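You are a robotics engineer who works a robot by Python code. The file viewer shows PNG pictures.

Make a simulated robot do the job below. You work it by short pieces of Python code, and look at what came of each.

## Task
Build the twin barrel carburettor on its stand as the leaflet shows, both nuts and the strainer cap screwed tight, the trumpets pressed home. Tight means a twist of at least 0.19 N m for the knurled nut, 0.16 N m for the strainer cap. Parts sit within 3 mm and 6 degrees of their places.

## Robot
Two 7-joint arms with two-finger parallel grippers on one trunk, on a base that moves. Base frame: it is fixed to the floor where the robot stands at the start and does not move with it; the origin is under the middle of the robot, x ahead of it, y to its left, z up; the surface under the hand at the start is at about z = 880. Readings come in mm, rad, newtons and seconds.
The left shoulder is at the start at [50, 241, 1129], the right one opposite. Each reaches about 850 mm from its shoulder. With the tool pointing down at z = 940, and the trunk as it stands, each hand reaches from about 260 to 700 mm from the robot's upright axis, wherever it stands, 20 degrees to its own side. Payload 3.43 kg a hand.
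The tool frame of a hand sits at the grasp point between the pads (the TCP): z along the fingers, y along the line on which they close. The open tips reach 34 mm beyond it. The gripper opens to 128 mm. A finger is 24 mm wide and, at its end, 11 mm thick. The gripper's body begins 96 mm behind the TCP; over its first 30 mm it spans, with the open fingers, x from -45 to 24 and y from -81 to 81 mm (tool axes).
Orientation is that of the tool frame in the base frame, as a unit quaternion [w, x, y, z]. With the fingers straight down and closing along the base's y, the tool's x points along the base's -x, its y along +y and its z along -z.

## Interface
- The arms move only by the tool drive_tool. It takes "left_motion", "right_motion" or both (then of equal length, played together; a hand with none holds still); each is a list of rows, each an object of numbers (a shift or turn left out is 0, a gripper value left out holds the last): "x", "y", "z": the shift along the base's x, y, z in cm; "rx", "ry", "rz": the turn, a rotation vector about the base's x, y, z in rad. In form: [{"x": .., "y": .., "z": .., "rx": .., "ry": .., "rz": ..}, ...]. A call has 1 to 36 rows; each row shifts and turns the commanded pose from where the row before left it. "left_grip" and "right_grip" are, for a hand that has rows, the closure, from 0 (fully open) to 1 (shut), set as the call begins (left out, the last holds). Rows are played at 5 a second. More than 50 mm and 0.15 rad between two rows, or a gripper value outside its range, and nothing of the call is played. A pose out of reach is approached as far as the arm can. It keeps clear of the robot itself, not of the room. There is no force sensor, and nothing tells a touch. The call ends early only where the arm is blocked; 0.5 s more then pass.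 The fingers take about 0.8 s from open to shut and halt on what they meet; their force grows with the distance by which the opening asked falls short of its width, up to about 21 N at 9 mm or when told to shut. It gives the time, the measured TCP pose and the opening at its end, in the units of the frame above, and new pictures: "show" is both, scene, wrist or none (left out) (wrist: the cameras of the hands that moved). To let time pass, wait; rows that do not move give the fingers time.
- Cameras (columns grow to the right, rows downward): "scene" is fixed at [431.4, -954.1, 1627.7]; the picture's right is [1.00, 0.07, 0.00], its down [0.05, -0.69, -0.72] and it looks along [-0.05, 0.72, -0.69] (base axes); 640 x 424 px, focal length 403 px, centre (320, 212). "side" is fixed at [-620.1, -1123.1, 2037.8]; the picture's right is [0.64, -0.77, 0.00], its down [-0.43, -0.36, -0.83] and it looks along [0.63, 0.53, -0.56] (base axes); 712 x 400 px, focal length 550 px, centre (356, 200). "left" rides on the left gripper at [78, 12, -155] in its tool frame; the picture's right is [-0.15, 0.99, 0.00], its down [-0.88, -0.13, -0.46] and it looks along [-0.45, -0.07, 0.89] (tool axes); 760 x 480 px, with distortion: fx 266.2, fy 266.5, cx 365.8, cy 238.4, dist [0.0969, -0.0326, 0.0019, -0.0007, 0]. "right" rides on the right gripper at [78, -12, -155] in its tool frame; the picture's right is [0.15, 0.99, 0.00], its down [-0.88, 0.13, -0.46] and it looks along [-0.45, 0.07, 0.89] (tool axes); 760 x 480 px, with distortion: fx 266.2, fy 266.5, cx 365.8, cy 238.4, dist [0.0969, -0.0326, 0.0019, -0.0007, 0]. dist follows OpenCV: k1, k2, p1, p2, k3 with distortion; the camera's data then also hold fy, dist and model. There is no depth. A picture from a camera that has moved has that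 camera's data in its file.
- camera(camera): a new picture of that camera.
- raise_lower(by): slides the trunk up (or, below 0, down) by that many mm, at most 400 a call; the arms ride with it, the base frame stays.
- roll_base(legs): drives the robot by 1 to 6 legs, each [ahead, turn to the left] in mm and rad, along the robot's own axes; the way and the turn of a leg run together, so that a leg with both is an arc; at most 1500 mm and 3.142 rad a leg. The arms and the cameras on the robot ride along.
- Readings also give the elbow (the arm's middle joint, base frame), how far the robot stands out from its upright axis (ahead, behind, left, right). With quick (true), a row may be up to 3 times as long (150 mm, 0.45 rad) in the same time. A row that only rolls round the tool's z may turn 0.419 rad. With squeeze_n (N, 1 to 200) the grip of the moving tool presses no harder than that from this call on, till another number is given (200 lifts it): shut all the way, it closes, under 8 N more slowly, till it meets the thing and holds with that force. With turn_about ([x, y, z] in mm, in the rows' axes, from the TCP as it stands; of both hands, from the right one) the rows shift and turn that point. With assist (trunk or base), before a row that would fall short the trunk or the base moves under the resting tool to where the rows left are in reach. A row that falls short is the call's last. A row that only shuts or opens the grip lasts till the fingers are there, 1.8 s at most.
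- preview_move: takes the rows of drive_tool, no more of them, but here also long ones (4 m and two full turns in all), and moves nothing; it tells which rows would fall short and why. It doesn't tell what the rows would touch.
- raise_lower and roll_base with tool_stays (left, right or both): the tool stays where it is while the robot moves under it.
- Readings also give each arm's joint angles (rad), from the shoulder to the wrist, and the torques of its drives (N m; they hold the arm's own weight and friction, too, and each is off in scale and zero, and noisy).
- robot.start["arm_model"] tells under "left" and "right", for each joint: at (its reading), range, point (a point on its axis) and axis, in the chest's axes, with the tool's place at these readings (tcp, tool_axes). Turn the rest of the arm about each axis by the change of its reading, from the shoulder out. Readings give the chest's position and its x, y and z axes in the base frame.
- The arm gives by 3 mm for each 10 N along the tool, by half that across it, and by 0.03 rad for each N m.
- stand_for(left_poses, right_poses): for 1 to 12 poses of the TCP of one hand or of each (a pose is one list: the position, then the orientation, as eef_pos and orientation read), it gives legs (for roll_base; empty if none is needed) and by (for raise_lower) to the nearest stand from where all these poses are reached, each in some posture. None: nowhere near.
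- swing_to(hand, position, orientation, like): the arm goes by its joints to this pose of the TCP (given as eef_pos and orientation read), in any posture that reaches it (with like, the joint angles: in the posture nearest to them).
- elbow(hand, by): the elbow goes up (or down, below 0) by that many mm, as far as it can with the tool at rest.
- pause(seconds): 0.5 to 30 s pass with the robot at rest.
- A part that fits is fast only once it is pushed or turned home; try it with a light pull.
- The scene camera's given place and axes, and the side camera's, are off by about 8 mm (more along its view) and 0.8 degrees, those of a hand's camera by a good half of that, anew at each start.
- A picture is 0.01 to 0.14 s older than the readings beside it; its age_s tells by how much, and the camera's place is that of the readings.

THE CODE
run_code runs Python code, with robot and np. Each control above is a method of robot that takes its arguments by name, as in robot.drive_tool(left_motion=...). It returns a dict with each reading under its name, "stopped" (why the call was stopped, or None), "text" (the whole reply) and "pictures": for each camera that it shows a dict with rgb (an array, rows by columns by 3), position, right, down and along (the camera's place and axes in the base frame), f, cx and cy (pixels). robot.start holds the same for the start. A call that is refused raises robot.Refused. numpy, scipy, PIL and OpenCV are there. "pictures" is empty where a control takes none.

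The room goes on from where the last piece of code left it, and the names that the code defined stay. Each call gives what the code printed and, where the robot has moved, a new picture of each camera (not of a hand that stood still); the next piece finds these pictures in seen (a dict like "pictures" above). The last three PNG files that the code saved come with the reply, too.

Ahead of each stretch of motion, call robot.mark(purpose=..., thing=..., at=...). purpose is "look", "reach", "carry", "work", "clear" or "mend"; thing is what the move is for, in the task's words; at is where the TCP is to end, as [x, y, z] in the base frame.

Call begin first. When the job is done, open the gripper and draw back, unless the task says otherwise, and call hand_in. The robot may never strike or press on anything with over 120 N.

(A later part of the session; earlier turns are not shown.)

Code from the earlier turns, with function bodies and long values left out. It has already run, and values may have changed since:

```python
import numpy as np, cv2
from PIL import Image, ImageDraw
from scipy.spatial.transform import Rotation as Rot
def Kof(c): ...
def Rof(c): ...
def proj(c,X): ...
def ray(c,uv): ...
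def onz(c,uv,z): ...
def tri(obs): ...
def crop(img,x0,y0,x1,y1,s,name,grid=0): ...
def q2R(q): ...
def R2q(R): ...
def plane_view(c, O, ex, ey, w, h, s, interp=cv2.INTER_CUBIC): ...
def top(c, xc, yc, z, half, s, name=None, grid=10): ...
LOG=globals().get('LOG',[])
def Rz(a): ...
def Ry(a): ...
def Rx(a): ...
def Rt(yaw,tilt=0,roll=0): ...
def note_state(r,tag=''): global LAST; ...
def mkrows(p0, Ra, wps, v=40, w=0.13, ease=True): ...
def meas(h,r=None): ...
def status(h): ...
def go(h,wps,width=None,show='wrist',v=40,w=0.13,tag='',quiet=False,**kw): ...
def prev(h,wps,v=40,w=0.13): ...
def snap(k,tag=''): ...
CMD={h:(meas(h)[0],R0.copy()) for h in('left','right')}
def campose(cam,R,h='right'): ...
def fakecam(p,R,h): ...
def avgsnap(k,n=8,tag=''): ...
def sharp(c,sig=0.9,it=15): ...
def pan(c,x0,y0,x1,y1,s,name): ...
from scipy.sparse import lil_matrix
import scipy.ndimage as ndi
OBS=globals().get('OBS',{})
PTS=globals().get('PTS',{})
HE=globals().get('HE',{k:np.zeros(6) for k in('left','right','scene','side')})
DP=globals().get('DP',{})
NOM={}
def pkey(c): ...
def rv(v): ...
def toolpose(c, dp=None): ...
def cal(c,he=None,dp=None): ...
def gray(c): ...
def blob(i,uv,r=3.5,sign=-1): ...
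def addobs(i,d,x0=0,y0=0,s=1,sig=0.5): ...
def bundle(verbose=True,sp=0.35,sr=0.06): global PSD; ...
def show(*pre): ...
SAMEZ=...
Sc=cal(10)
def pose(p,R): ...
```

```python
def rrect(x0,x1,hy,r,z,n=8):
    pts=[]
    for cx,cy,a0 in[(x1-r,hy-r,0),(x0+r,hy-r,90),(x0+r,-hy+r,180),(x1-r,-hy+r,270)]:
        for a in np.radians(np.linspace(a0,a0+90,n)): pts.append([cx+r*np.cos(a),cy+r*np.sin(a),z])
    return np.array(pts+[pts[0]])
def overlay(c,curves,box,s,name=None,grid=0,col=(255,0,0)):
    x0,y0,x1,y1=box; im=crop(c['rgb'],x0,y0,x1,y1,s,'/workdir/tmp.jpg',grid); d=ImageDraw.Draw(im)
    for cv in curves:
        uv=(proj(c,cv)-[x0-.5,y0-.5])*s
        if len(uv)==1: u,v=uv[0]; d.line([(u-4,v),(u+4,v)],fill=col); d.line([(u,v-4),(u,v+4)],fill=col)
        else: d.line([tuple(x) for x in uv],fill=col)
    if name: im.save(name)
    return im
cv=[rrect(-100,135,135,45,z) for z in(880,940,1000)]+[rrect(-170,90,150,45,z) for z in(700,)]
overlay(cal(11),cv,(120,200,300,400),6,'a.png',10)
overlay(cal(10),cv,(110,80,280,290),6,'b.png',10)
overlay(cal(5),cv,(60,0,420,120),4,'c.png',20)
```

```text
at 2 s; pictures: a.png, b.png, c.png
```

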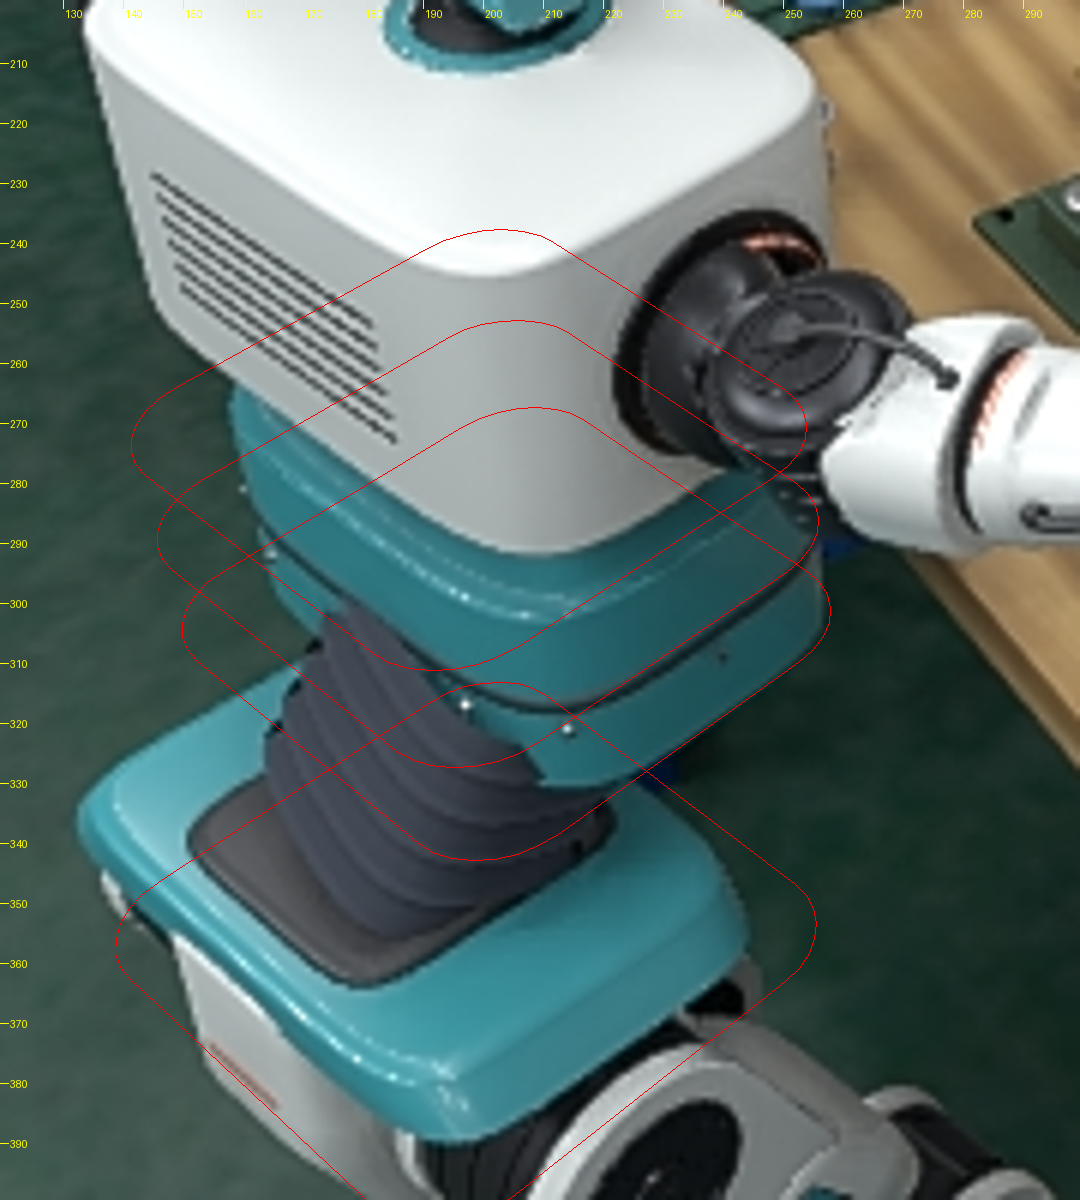

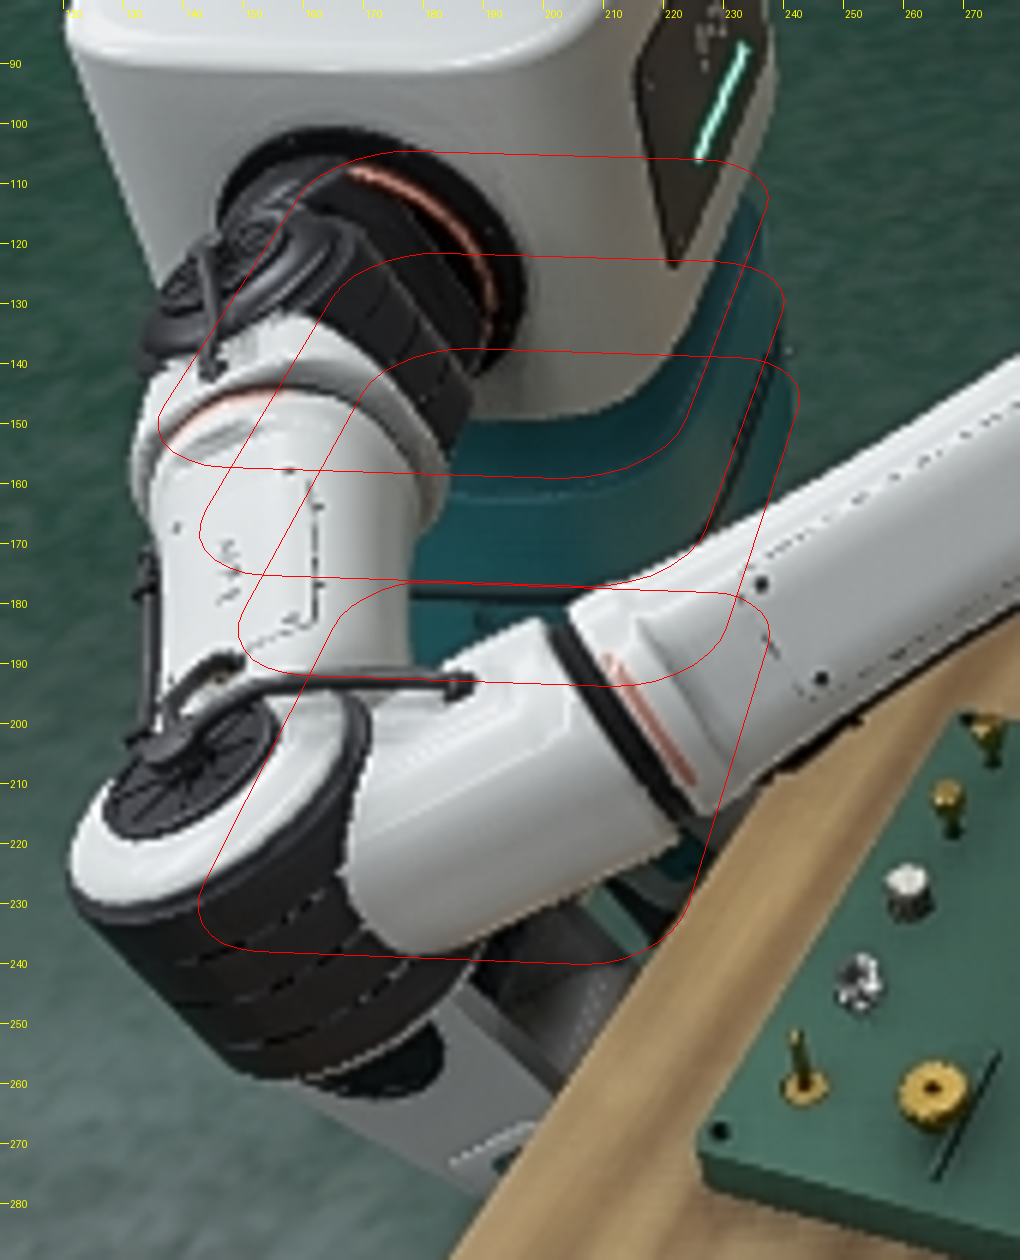

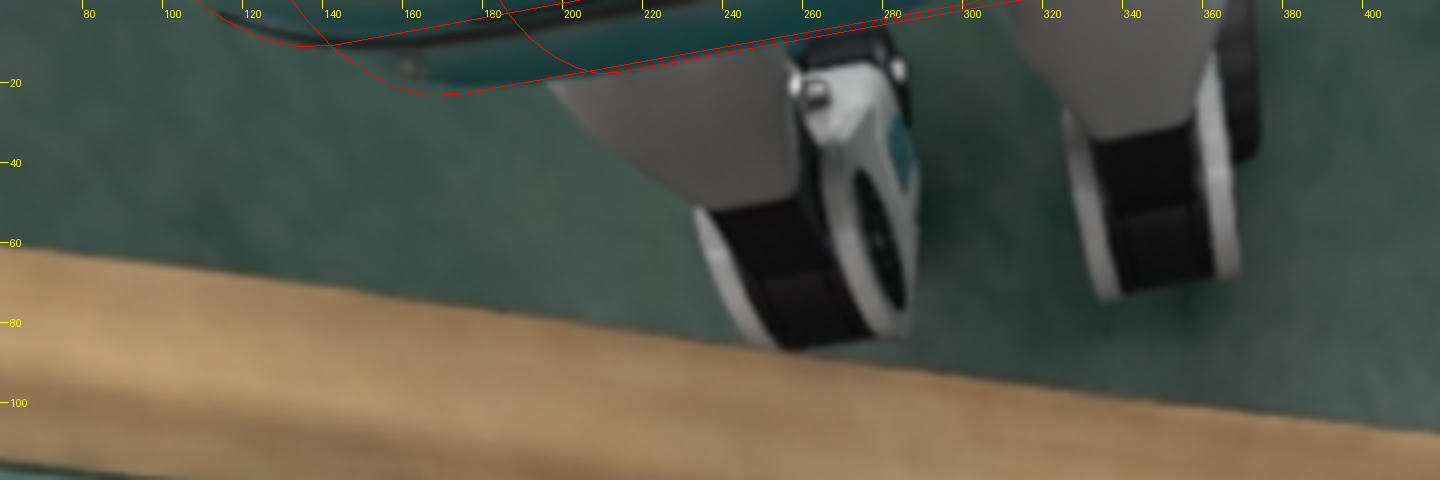

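```python
robot.mark(purpose='reach',thing='throttle body',at=[595,72,1020])
r=robot.raise_lower(by=80); note_state(r); print(r['text'])
r=robot.roll_base(legs=[[0,-0.436]]); print(note_state(r)); print(r['text'])
for h in CMD: CMD[h]=meas(h)
cR=avgsnap('right',6,'A'); cL=avgsnap('left',6,'A'); cS=avgsnap('scene',8,'A'); cD=avgsnap('side',8,'A'); print(cR['id'],cL['id'],cS['id'],cD['id'])
prev('left',[([560,75,1080],Rt(-100)),([595,72,1020],Rt(-190.8)),([595,72,915],None),([595,72,1000],None),([408,-39,1000],Rt(-104.5))])
```

```text
t: 3.9
left_eef_pos: [342.2, 147.8, 1283.6]
left_orientation: [-0.001, 0.0, 1.0, 0.0]
left_grip_width: 127.8
left_joint angles: [2.3, 0.606, -1.457, 1.682, 2.279, -1.977, 1.267]
left_joint torques: [11.82, -2.63, 5.03, -4.07, -0.03, -0.08, -0.13]
left_elbow: [246.0, 401.2, 1388.8]
right_eef_pos: [564.1, -441.0, 1170.5]
right_orientation: [0.377, 0.146, 0.913, -0.059]
right_grip_width: 128.0
right_joint angles: [1.96, 1.267, -1.62, 1.82, -1.974, 1.342, -2.262]
right_joint torques: [10.24, -3.71, 7.0, -1.58, -0.4, -0.52, -0.06]
right_elbow: [151.5, -529.8, 1252.0]
trunk travel left (down, up): [-380.0, 21.0]
robot x, y, heading: [-2.6, -1.3, 0.001]
stands out: [617.0, 280.0, 465.0, 592.0]
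chest position: [-0.3, -0.7, 1209.8]
chest axes: [[1.0, 0.0, -0.0002], [0.0, 1.0, 0.0], [0.0002, 0.0, 1.0]]
[(12, 'scene')]
t: 5.9
left_eef_pos: [373.1, -10.9, 1283.9]
left_orientation: [0.0, 0.216, 0.976, -0.001]
left_grip_width: 127.8
left_joint angles: [2.3, 0.606, -1.457, 1.684, 2.279, -1.979, 1.267]
left_joint torques: [10.99, -2.45, 4.44, -4.04, -0.12, 0.03, -0.04]
left_elbow: [394.1, 259.8, 1386.4]
right_eef_pos: [324.3, -638.5, 1170.9]
right_orientation: [0.356, 0.339, 0.86, -0.139]
right_grip_width: 128.0
right_joint angles: [1.958, 1.267, -1.618, 1.819, -1.974, 1.34, -2.264]
right_joint torques: [9.7, -3.71, 6.9, -1.53, -0.45, -0.54, -0.05]
right_elbow: [-84.1, -544.9, 1250.6]
trunk travel left (down, up): [-381.0, 20.0]
robot x, y, heading: [0.6, 2.0, -0.432]
stands out: [617.0, 280.0, 465.0, 592.0]
chest position: [-0.6, -0.9, 1209.8]
chest axes: [[0.9072, -0.4207, 0.0], [0.4207, 0.9072, 0.0002], [-0.0001, -0.0002, 1.0]]
13 14 15 16
5 every row is in reach
at 6 s; pictures: scene, right, left, side
```

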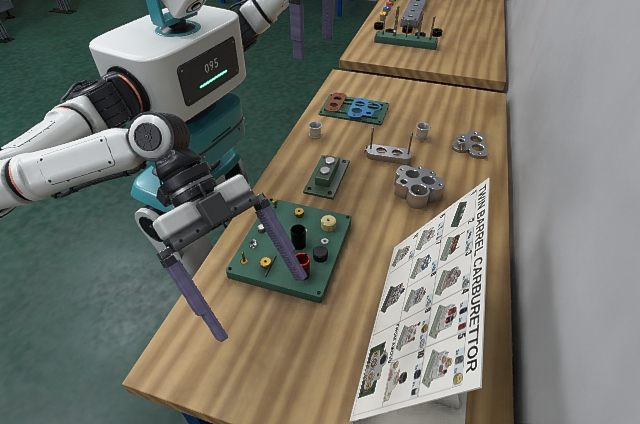

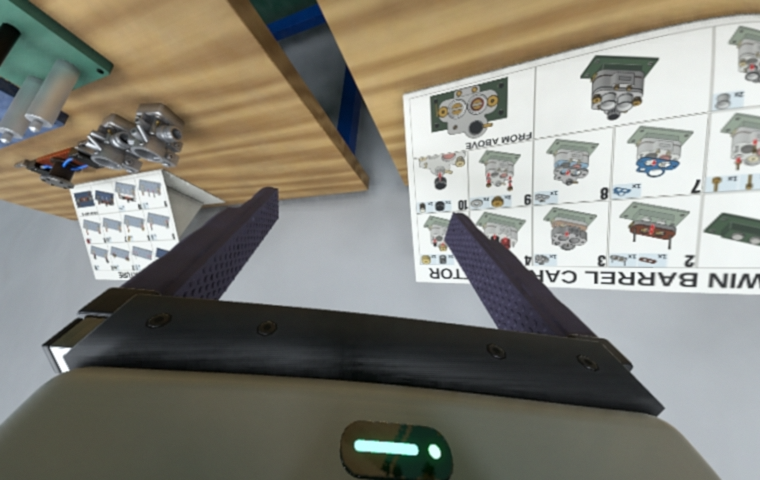

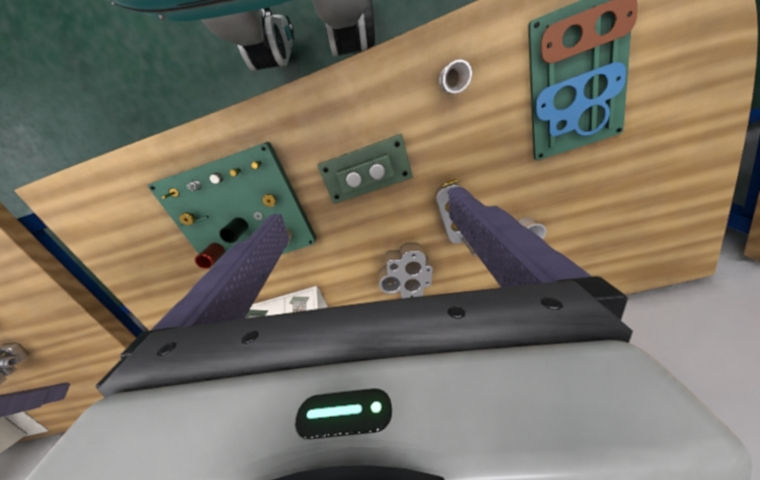

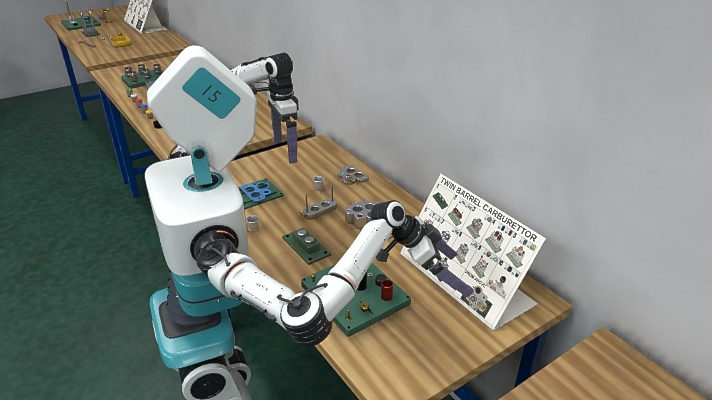

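```python
open('/workdir/m2.py','w').write('''
def go2(wl,wr,widthl=None,widthr=None,v=40,w=0.13,tag='',**kw):
    rl,pl,Rl_=mkrows(*CMD['left'],wl,v,w); rr,pr,Rr_=mkrows(*CMD['right'],wr,v,w)
    n=max(len(rl),len(rr)); z=dict(x=0.)
    rl+= [z]*(n-len(rl)); rr+=[z]*(n-len(rr)); a={}
    if widthl is not None: a['left_grip']=float(np.clip(1-widthl/128,0,1))
    if widthr is not None: a['right_grip']=float(np.clip(1-widthr/128,0,1))
    r=robot.drive_tool(left_motion=rl,right_motion=rr,**a,**kw)
    CMD['left']=(pl,Rl_); CMD['right']=(pr,Rr_); note_state(r,tag); status('left'); status('right'); print('rows',n)
    if r['stopped']:
        print(r['text'])
        for h in CMD: CMD[h]=meas(h)
        raise RuntimeError('stopped')
    return r
def circ(X,r,n=48,a0=0,a1=360):
    a=np.radians(np.linspace(a0,a1,n)); return np.array(X,float)+r*np.stack([np.cos(a),np.sin(a),0*a],1)
def lab(c,names,box=(0,0,760,330),s=2,name='a.png',extra=[]):
    c=cal(c) if isinstance(c,int) else c
    im=overlay(c,[PTS[n][None] for n in names]+extra,box,s,None,20); d=ImageDraw.Draw(im)
    for n in names:
        u,v=(proj(c,PTS[n])[0]-[box[0]-.5,box[1]-.5])*s; d.text((u+5,v+3),n,fill=(255,0,255))
    im.save(name)
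''')
exec(open('/workdir/m2.py').read())
YS=-104.5
prev('right',[([345,-335,1075],Rt(YS))])
robot.mark(purpose='reach',thing='throttle body',at=[595,72,915])
go2([([455,5,1085],Rt(YS))],[([345,-335,1075],Rt(YS))],widthl=128,v=35,w=0.14)
cL=avgsnap('left',6); cR=avgsnap('right',6); print(cL['id'],cR['id'])
lab(cL['id'],list(PTS),name='a.png'); lab(cR['id'],list(PTS),name='b.png')
```

```text
11 every row is in reach
left t 8.3 pos [ 454.3    8.3 1083.9] err [-0.7  3.3 -1.1] roterr(deg) [ 0.27  0.21 -0.04] w 127.8 stopped None
   q [1.874, 0.829, -1.576, 1.932, 1.843, -1.703, -0.269] tau [13.47, -1.42, 6.31, -1.66, -0.19, 0.08, 0.01] chest [-0.1, -0.3, 1208.7]
right t 8.3 pos [ 347.7 -332.6 1075. ] err [2.7 2.4 0. ] roterr(deg) [-0.23  0.11 -0.36] w 128.0 stopped None
   q [1.789, 0.641, -1.532, 1.728, -1.372, 1.714, -0.644] tau [12.64, 0.04, 6.64, -1.51, 0.13, -0.15, -0.08] chest [-0.1, -0.3, 1208.7]
rows 10
17 18
at 8 s; pictures: scene, right, left, side, a.png, b.png
```

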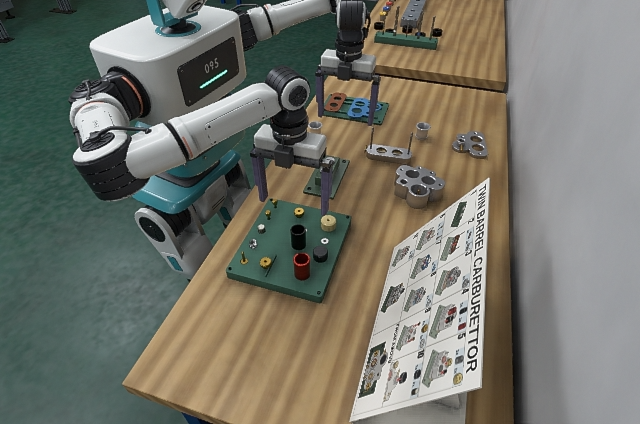

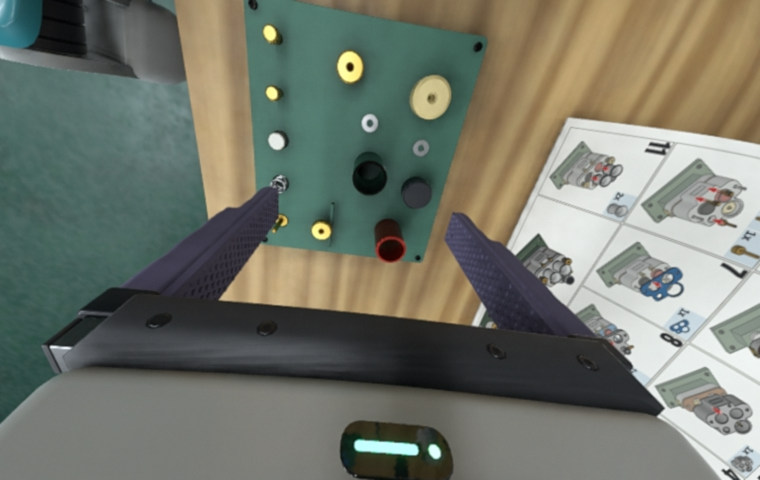

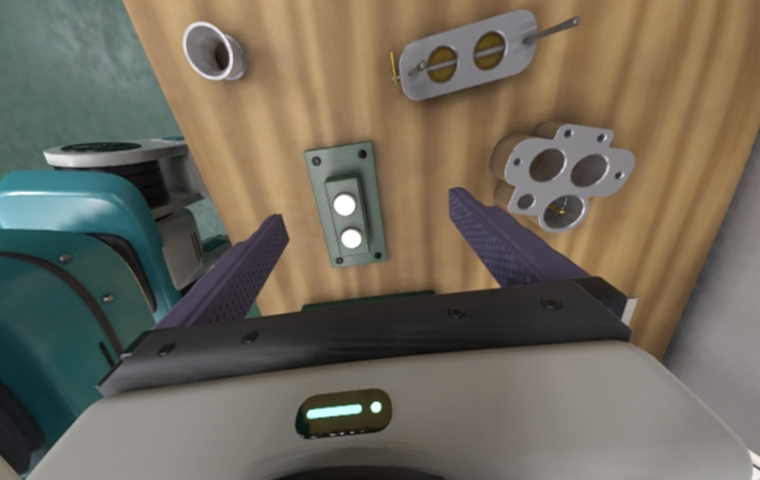

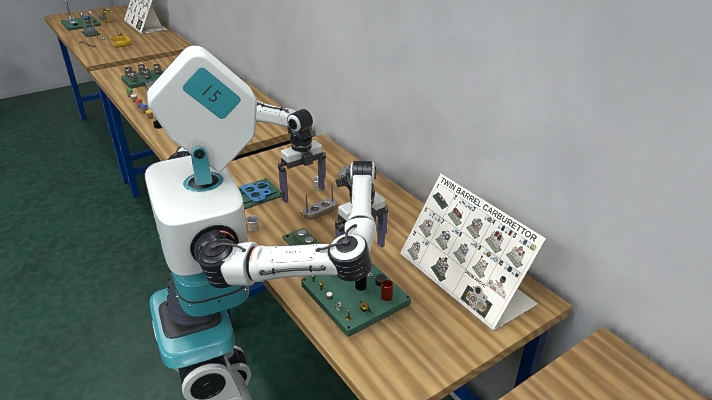

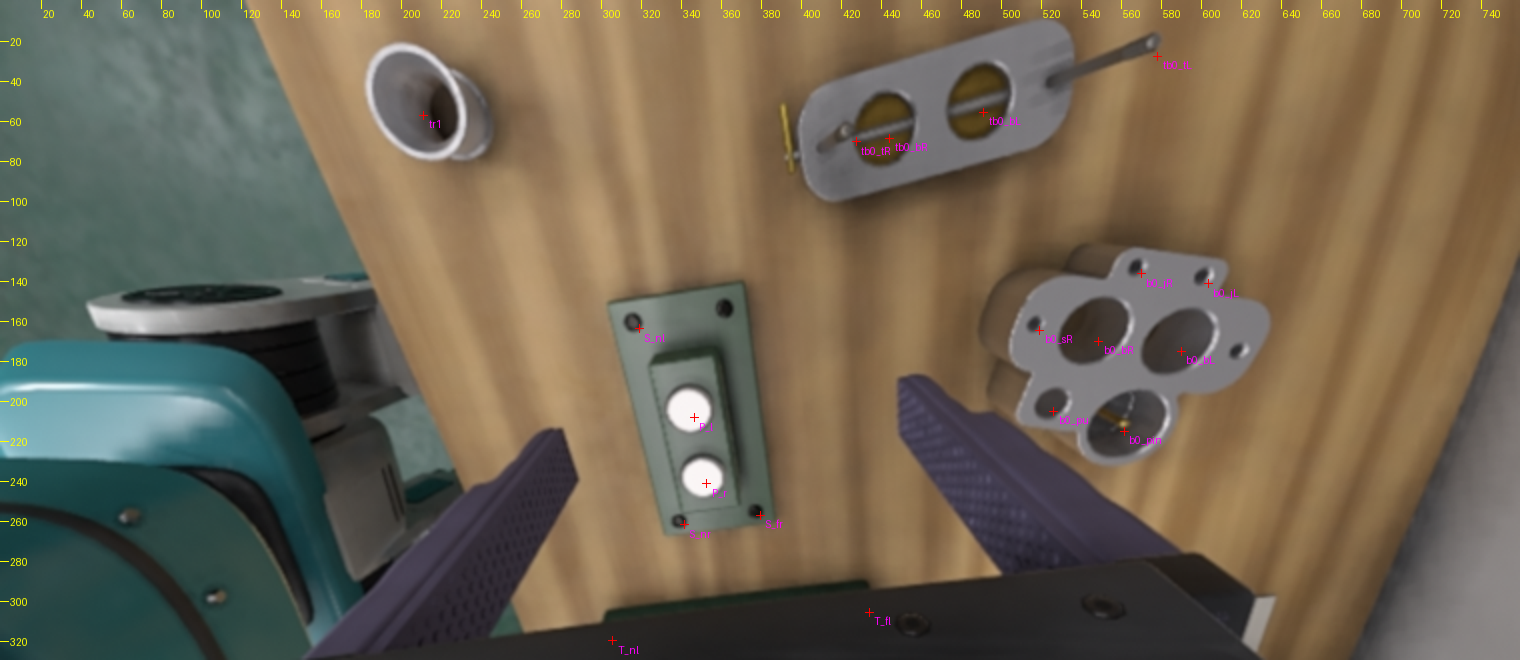

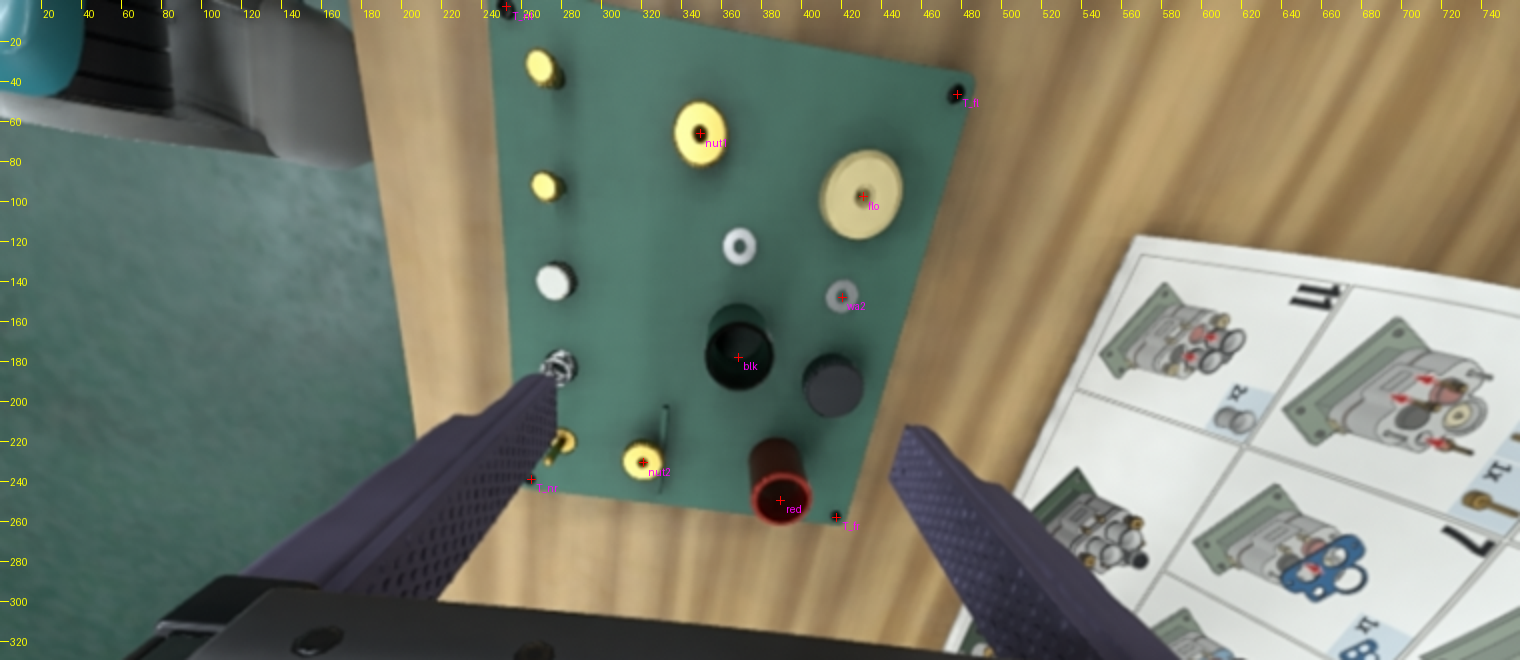

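```python
open('/workdir/f.py','w').write('''
def samp(c,X):
    im=c.get('f32',c['rgb']).astype(np.float32); uv=proj(c,X.reshape(-1,3))
    return np.stack([ndi.map_coordinates(im[...,k],[uv[:,1],uv[:,0]],order=3,mode='nearest') for k in range(3)],1).reshape(X.shape)
def fitcirc(c,X,r,win=2.5,pol=0,arcs=None,fixr=False,n=72,its=3,R=None):
    """circle in the horizontal plane of X; pol=+1: brighter outside, -1 darker outside, 0 any colour edge"""
    X=np.array(X,float); a=np.radians(np.arange(n)*360/n); R=np.eye(3) if R is None else R
    if arcs:
        a=np.concatenate([np.radians(np.arange(p,q,360/n)) for p,q in arcs])
    dv2=np.stack([np.cos(a),np.sin(a)],1); dv=dv2@R[:,:2].T
    for it in range(its):
        t=np.arange(-win,win+1e-6,0.1); Pn=X+dv[:,None,:]*(r+t)[None,:,None]
        s=samp(c,Pn); g=ndi.gaussian_filter1d(s,2.0,axis=1,order=1,mode='nearest')
        m=np.linalg.norm(g,axis=2) if pol==0 else np.clip(g.sum(2)*pol,0,None)
        j=m.argmax(1); w=m.max(1); ok=(j>0)&(j<len(t)-1); rr=r+t[j]; w=np.minimum(w/np.median(w[ok]),1.)*ok
        E=X+dv*rr[:,None]; e2=dv2*rr[:,None]; p=np.array([0,0,r],float); ww=w.copy()
        for k in range(15):
            d=e2-p[:2]; dn=np.linalg.norm(d,axis=1); e=dn-p[2]; J=np.c_[d/dn[:,None],np.ones(len(d))*(0 if fixr else 1)]
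            sc=max(0.2,1.5*np.median(np.abs(e[ok]))); ww=w/(1+(e/(1.5*sc))**2)
            p+=np.linalg.lstsq(J*ww[:,None],e*ww,rcond=None)[0]
        X=X+R[:,:2]@p[:2]; r=p[2]; win=max(1.3,win*0.65)
    return X,r,np.sqrt((ww*e**2).sum()/ww.sum()),E[ok]
def sheet(items,name='a.png',px=230,cols=6):
    rows=(len(items)+cols-1)//cols; sh=Image.new('RGB',(px*min(cols,len(items)),px*rows))
    for k,(c,X,r,E,txt) in enumerate(items):
        half=max(r*1.45,r+4); s=px/(2*half); im=top(c,X[0],X[1],X[2],half,s,grid=0); d=ImageDraw.Draw(im)
        for p in circ(X,r,37): 
            u,v=(X[1]+half-p[1])*s,(X[0]+half-p[0])*s; d.ellipse([u-1,v-1,u+1,v+1],fill=(255,0,0))
        if E is not None:
            for p in E: d.point([((X[1]+half-p[1])*s,(X[0]+half-p[0])*s)],fill=(0,255,255))
        d.text((2,2),txt,fill=(255,255,0)); sh.paste(im,((k%cols)*px,(k//cols)*px))
    sh.save(name)
ITEMS=[]
def fo(i,n,r,uv=None,z=None,sig=0.25,add=True,**kw):
    c=cal(i)
    X=np.array(PTS[n],float) if uv is None else onz(c,uv,PTS[n][2] if z is None else z)[0]
    X,r2,rms,E=fitcirc(c,X,r,**kw)
    if add:
        OBS[(i,n)]=(proj(c,X)[0],sig)
        if n not in PTS: PTS[n]=X
    ITEMS.append((c,X,r2,E,'%d %s r%.2f e%.2f'%(i,n,r2,rms))); return X,r2
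def flush(name='a.png',**kw):
    sheet(ITEMS,name,**kw); ITEMS.clear()
''')
exec(open('/workdir/f.py').read())
h=lambda x,y:(x/2-.5,y/2-.5)
i=17
fo(i,'S_nl',4.7,h(633,322),pol=1); fo(i,'S_fl',4.7,h(724,308),z=888.6,pol=1); fo(i,'S_nr',4.7,h(679,521),pol=1); fo(i,'S_fr',4.7,h(756,511),pol=1)
fo(i,'P_l',13,h(689,410),pol=-1); fo(i,'P_r',13,h(702,478),pol=-1)
fo(i,'tb0_bR',15,h(885,128),pol=1); fo(i,'tb0_bL',15,h(979,100),pol=1)
fo(i,'b0_bR',18,h(1094,330),pol=1); fo(i,'b0_bL',18,h(1179,341),pol=1); fo(i,'b0_pu',9.5,h(1051,404),pol=1)
fo(i,'b0_sR',4,h(1035,324),pol=1); fo(i,'b0_sL',4,h(1238,351),z=922.8,pol=1); fo(i,'b0_jR',4,h(1137,267),pol=1); fo(i,'b0_jL',4,h(1203,276),pol=1); fo(i,'b0_fl',23,h(1127,423),z=922.8,pol=1)
fo(i,'tr1',22,h(416,101),pol=-1)
addobs(17,dict(tb0_tR=(845,131),tb0_tL=(1153,42)),0,0,2,sig=1)
i=18
fo(i,'T_fl',3.5,pol=1); fo(i,'T_fr',3.5,pol=1); fo(i,'nut1',13,pol=-1); fo(i,'nut2',13,pol=-1); fo(i,'flo',19,pol=-1); fo(i,'wa2',9,pol=-1); fo(i,'wa1',9,h(739,246),z=905.5,pol=-1)
fo(i,'red',17,pol=-1); fo(i,'blk',17,pol=1); fo(i,'cap',16,h(833,389),z=924); fo(i,'jet1',6,h(540,67),z=925,pol=-1); fo(i,'jet2',6,h(544,186),z=925,pol=-1); fo(i,'str',8,h(553,282),z=925,pol=-1)
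flush()
```

```text
at 8 s; pictures: a.png
```

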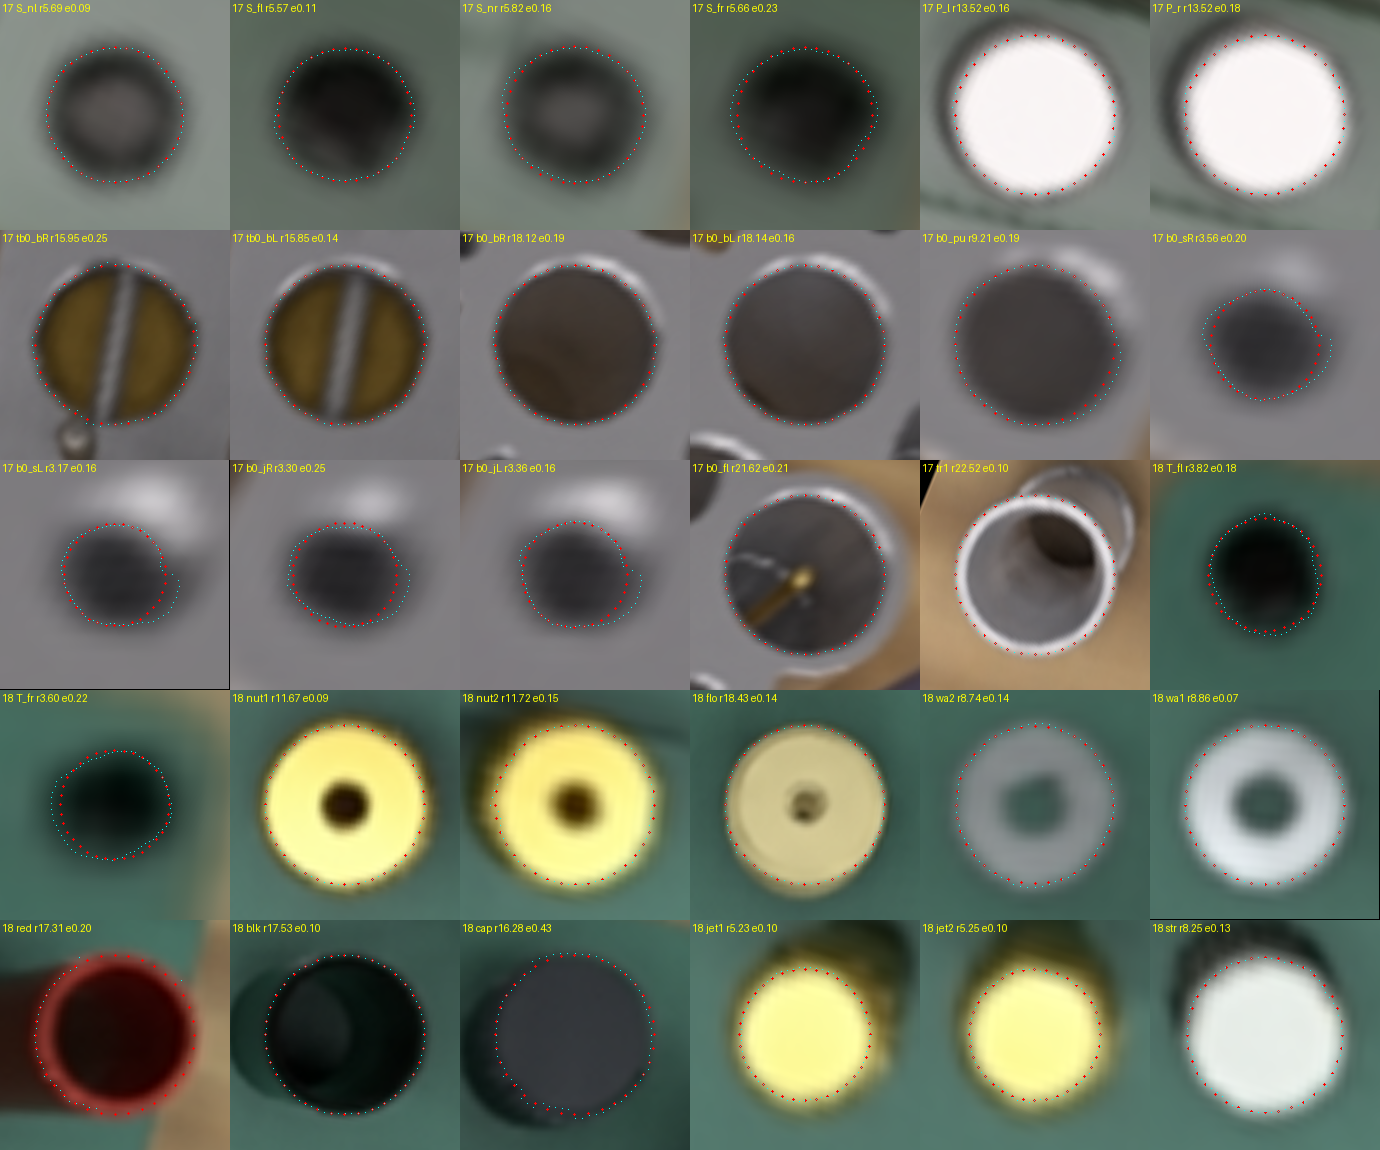

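```python
bundle(0)
i=4
for n in('S_nl','S_nr','S_fr'): fo(i,n,5.6,pol=1)
for n in('P_l','P_r'): fo(i,n,13.5,pol=-1)
for n in('T_fl','T_fr','T_nl','G_fr'): fo(i,n,3.7,pol=1)
fo(i,'nut1',11.7,pol=-1); fo(i,'nut2',11.7,pol=-1); fo(i,'flo',18.4,pol=-1); fo(i,'wa1',8.8,(337,156),pol=-1); fo(i,'wa2',8.8,pol=-1); fo(i,'red',17.3,pol=-1); fo(i,'blk',17.3,pol=1)
fo(i,'jet1',5.2,(415,96),pol=-1); fo(i,'jet2',5.2,(378.5,77),pol=-1); fo(i,'str',8.2,(339.5,57.5),pol=-1); fo(i,'tr1',22.5,pol=-1)
i=5
for n in('S_nl','S_nr','S_fr','S_fl'): fo(i,n,5.6,pol=1)
fo(i,'P_r',13.5,pol=-1); fo(i,'tr1',22.5,pol=-1); fo(i,'tb0_bR',16,pol=1); fo(i,'tb0_bL',16,pol=1); fo(i,'sp0_bR',16); fo(i,'sp0_bL',16)
i=14
for n in('S_nl','S_nr','S_fr','S_fl'): fo(i,n,5.6,pol=1,win=4)
for n in('P_l','P_r'): fo(i,n,13.5,pol=-1,win=4)
for n in('T_fl','T_nr','T_nl','G_fr','G_fl','G_nr'): fo(i,n,3.7,pol=1,win=3.5)
fo(i,'tr1',22.5,pol=-1); fo(i,'sp0_bR',16,win=4); fo(i,'sp0_bL',16,win=4); fo(i,'g0_bR',18,win=4); fo(i,'g0_bL',18,win=4); fo(i,'g0_pu',9,win=4)
flush(px=170,cols=8)
SAMEZ[4].append('b0_fl'); SAMEZ+=[['wa1','wa2'],['nut1','nut2'],['jet1','jet2'],['red','blk'],['tr1','tr2']]
bundle(); show('')
```

```text
chi2 80.0 dof 208
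left [ 1.64  4.5  -3.74 -0.01  0.23  0.32] sd [0.93 0.79 2.1  0.09 0.1  0.1 ]
right [-1.04 -0.92  4.39 -0.6  -0.15  0.1 ] sd [0.79 0.66 2.09 0.1  0.13 0.1 ]
scene [  6.48 -10.92   4.1   -0.28  -0.06  -1.15] sd [3.   1.97 3.3  0.12 0.19 0.11]
side [ 4.38 -1.11  3.87  0.35 -0.62  0.13] sd [4.68 3.74 6.5  0.15 0.19 0.12]
4 right n 20 rms 0.19 [ 0.16  0.02 -0.22  0.01 -0.01  0.03] []
5 left n 19 rms 0.28 [-0.03 -0.    0.17  0.   -0.02 -0.02] []
10 scene n 35 rms 0.36  []
11 side n 29 rms 0.30  []
14 left n 18 rms 0.12 [-0.18  0.06  0.13  0.02  0.04  0.01] []
17 left n 19 rms 0.17 [ 0.03 -0.22 -0.25 -0.02  0.01  0.  ] []
18 right n 13 rms 0.14 [ 0.01  0.15  0.16  0.01 -0.01 -0.03] []
G_fl [612.98 395.48 881.97] [1.28 1.39 2.47]
G_fr [579.24 267.01 881.98] [1.01 1.03 2.47]
G_nr [372.65 320.76 881.98] [0.83 0.97 2.47]
P_l [416.17 -13.25 920.16] [0.42 0.43 2.2 ]
P_r [403.97 -59.92 920.17] [0.37 0.38 2.2 ]
S_fl [458.71  29.76 885.22] [0.5  0.49 2.22]
S_fr [ 420.08 -117.86  885.23] [0.39 0.39 2.22]
S_nl [400.45  45.05 885.2 ] [0.46 0.46 2.22]
S_nr [ 361.72 -102.6   885.23] [0.36 0.37 2.22]
T_fl [ 470.29 -227.38  901.  ] [0.47 0.4  2.23]
T_fr [ 408.52 -463.02  901.01] [0.63 0.72 2.23]
T_nl [ 264.38 -173.21  901.  ] [0.35 0.39 2.23]
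T_nr [ 203.35 -408.08  900.99] [0.69 0.74 2.23]
b0_bL [691.96 -88.58 918.97] [0.87 0.82 2.32]
b0_bR [650.82 -63.24 918.96] [0.76 0.75 2.32]
b0_fl [ 661.79 -130.24  918.97] [0.83 0.85 2.32]
b0_jL [705.27 -55.38 918.97] [0.9  0.82 2.32]
b0_jR [674.42 -36.3  918.97] [0.81 0.77 2.32]
b0_pin [ 659.41 -130.64  916.48] [2.06 3.25 3.75]
b0_pu [623.23 -98.18 918.96] [0.72 0.74 2.32]
b0_sL [ 721.19 -106.46  918.97] [0.96 0.88 2.32]
b0_sR [621.46 -45.41 918.98] [0.7  0.69 2.32]
blk [ 352.79 -327.25  953.06] [0.43 0.45 2.31]
c0_bL [882.89 124.52 885.53] [2.83 4.03 3.69]
c0_bR [888.4  172.61 885.53] [2.88 4.18 3.69]
cap [ 406.38 -362.67  923.67] [0.58 0.69 2.55]
flo [ 421.22 -263.67  925.15] [0.48 0.39 2.34]
g0_bL [512.4  372.09 890.51] [1.16 1.42 2.74]
g0_bR [500.19 325.4  890.5 ] [1.09 1.27 2.74]
g0_fl [563.59 355.61 890.5 ] [1.94 2.91 2.74]
g0_pu [541.61 309.18 890.5 ] [1.16 1.23 2.74]
jet1 [ 279.37 -199.1   926.36] [0.37 0.45 2.6 ]
jet2 [ 267.93 -242.7   926.36] [0.42 0.38 2.6 ]
nut1 [ 345.26 -229.29  918.78] [0.35 0.34 2.28]
nut2 [ 284.13 -396.88  918.79] [0.51 0.61 2.28]
red [ 368.45 -414.69  953.06] [0.54 0.71 2.31]
sp0_bL [430.   404.43 891.39] [1.08 1.56 2.93]
sp0_bR [417.89 357.49 891.39] [1.   1.37 2.93]
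str [ 256.66 -286.24  916.63] [0.51 0.42 2.81]
tb0_bL [621.46  70.96 895.01] [0.82 0.69 2.43]
tb0_bR [574.07  79.85 895.01] [0.71 0.64 2.43]
tb0_tL [655.92  64.93 971.17] [1.1  0.99 2.47]
tb0_tR [540.94  86.26 971.17] [0.91 0.93 2.47]
tr1 [361.23 178.57 917.13] [0.58 0.64 2.28]
tr2 [713.11 190.15 917.13] [1.81 2.54 2.28]
wa1 [ 359.05 -280.37  902.26] [0.42 0.4  2.51]
wa2 [ 414.94 -313.11  902.26] [0.55 0.48 2.51]
at 8 s; pictures: a.png
```

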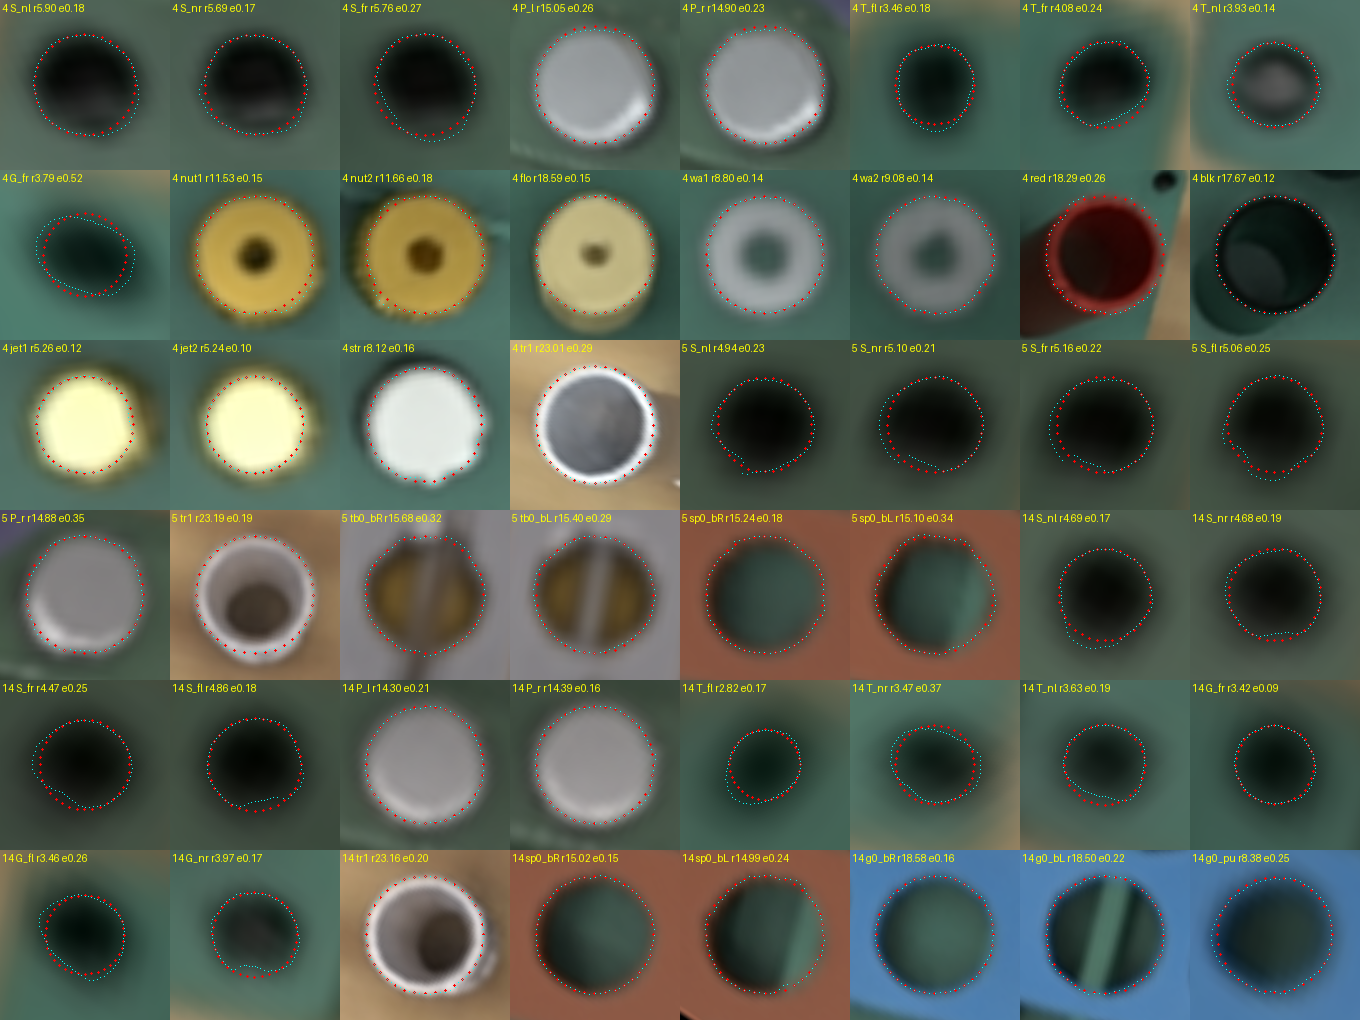

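```python
def tool2w(c,Xt):
    p,R=toolpose(c); return p+np.atleast_2d(np.array(Xt,float))@R.T
def w2tool(c,X):
    p,R=toolpose(c); return (np.atleast_2d(np.array(X,float))-p)@R
def fingers(c,w=None,a=12):
    w=c['w'] if w is None else w
    cv=[]
    for s in(-1,1):
        y=s*w/2; y2=s*(w/2+11)
        cv.append(tool2w(c,[[-a,y,-60],[-a,y,34],[a,y,34],[a,y,-60]])); cv.append(tool2w(c,[[a,y,34],[a,y2,34],[a,y2,0]]))
    return cv
def hcat(ims,name):
    sh=Image.new('RGB',(sum(i.width for i in ims),max(i.height for i in ims))); x=0
    for i in ims: sh.paste(i,(x,0)); x+=i.width
    sh.save(name)
c=cal(17); hcat([overlay(c,fingers(c),(230,200,300,280),10,None,10),overlay(c,fingers(c),(440,175,510,255),10,None,10)],'a.png')
c=cal(9); hcat([overlay(c,fingers(c),(220,175,290,255),10,None,10),overlay(c,fingers(c),(435,200,505,280),10,None,10)],'b.png')
```

```text
at 8 s; pictures: a.png, b.png
```

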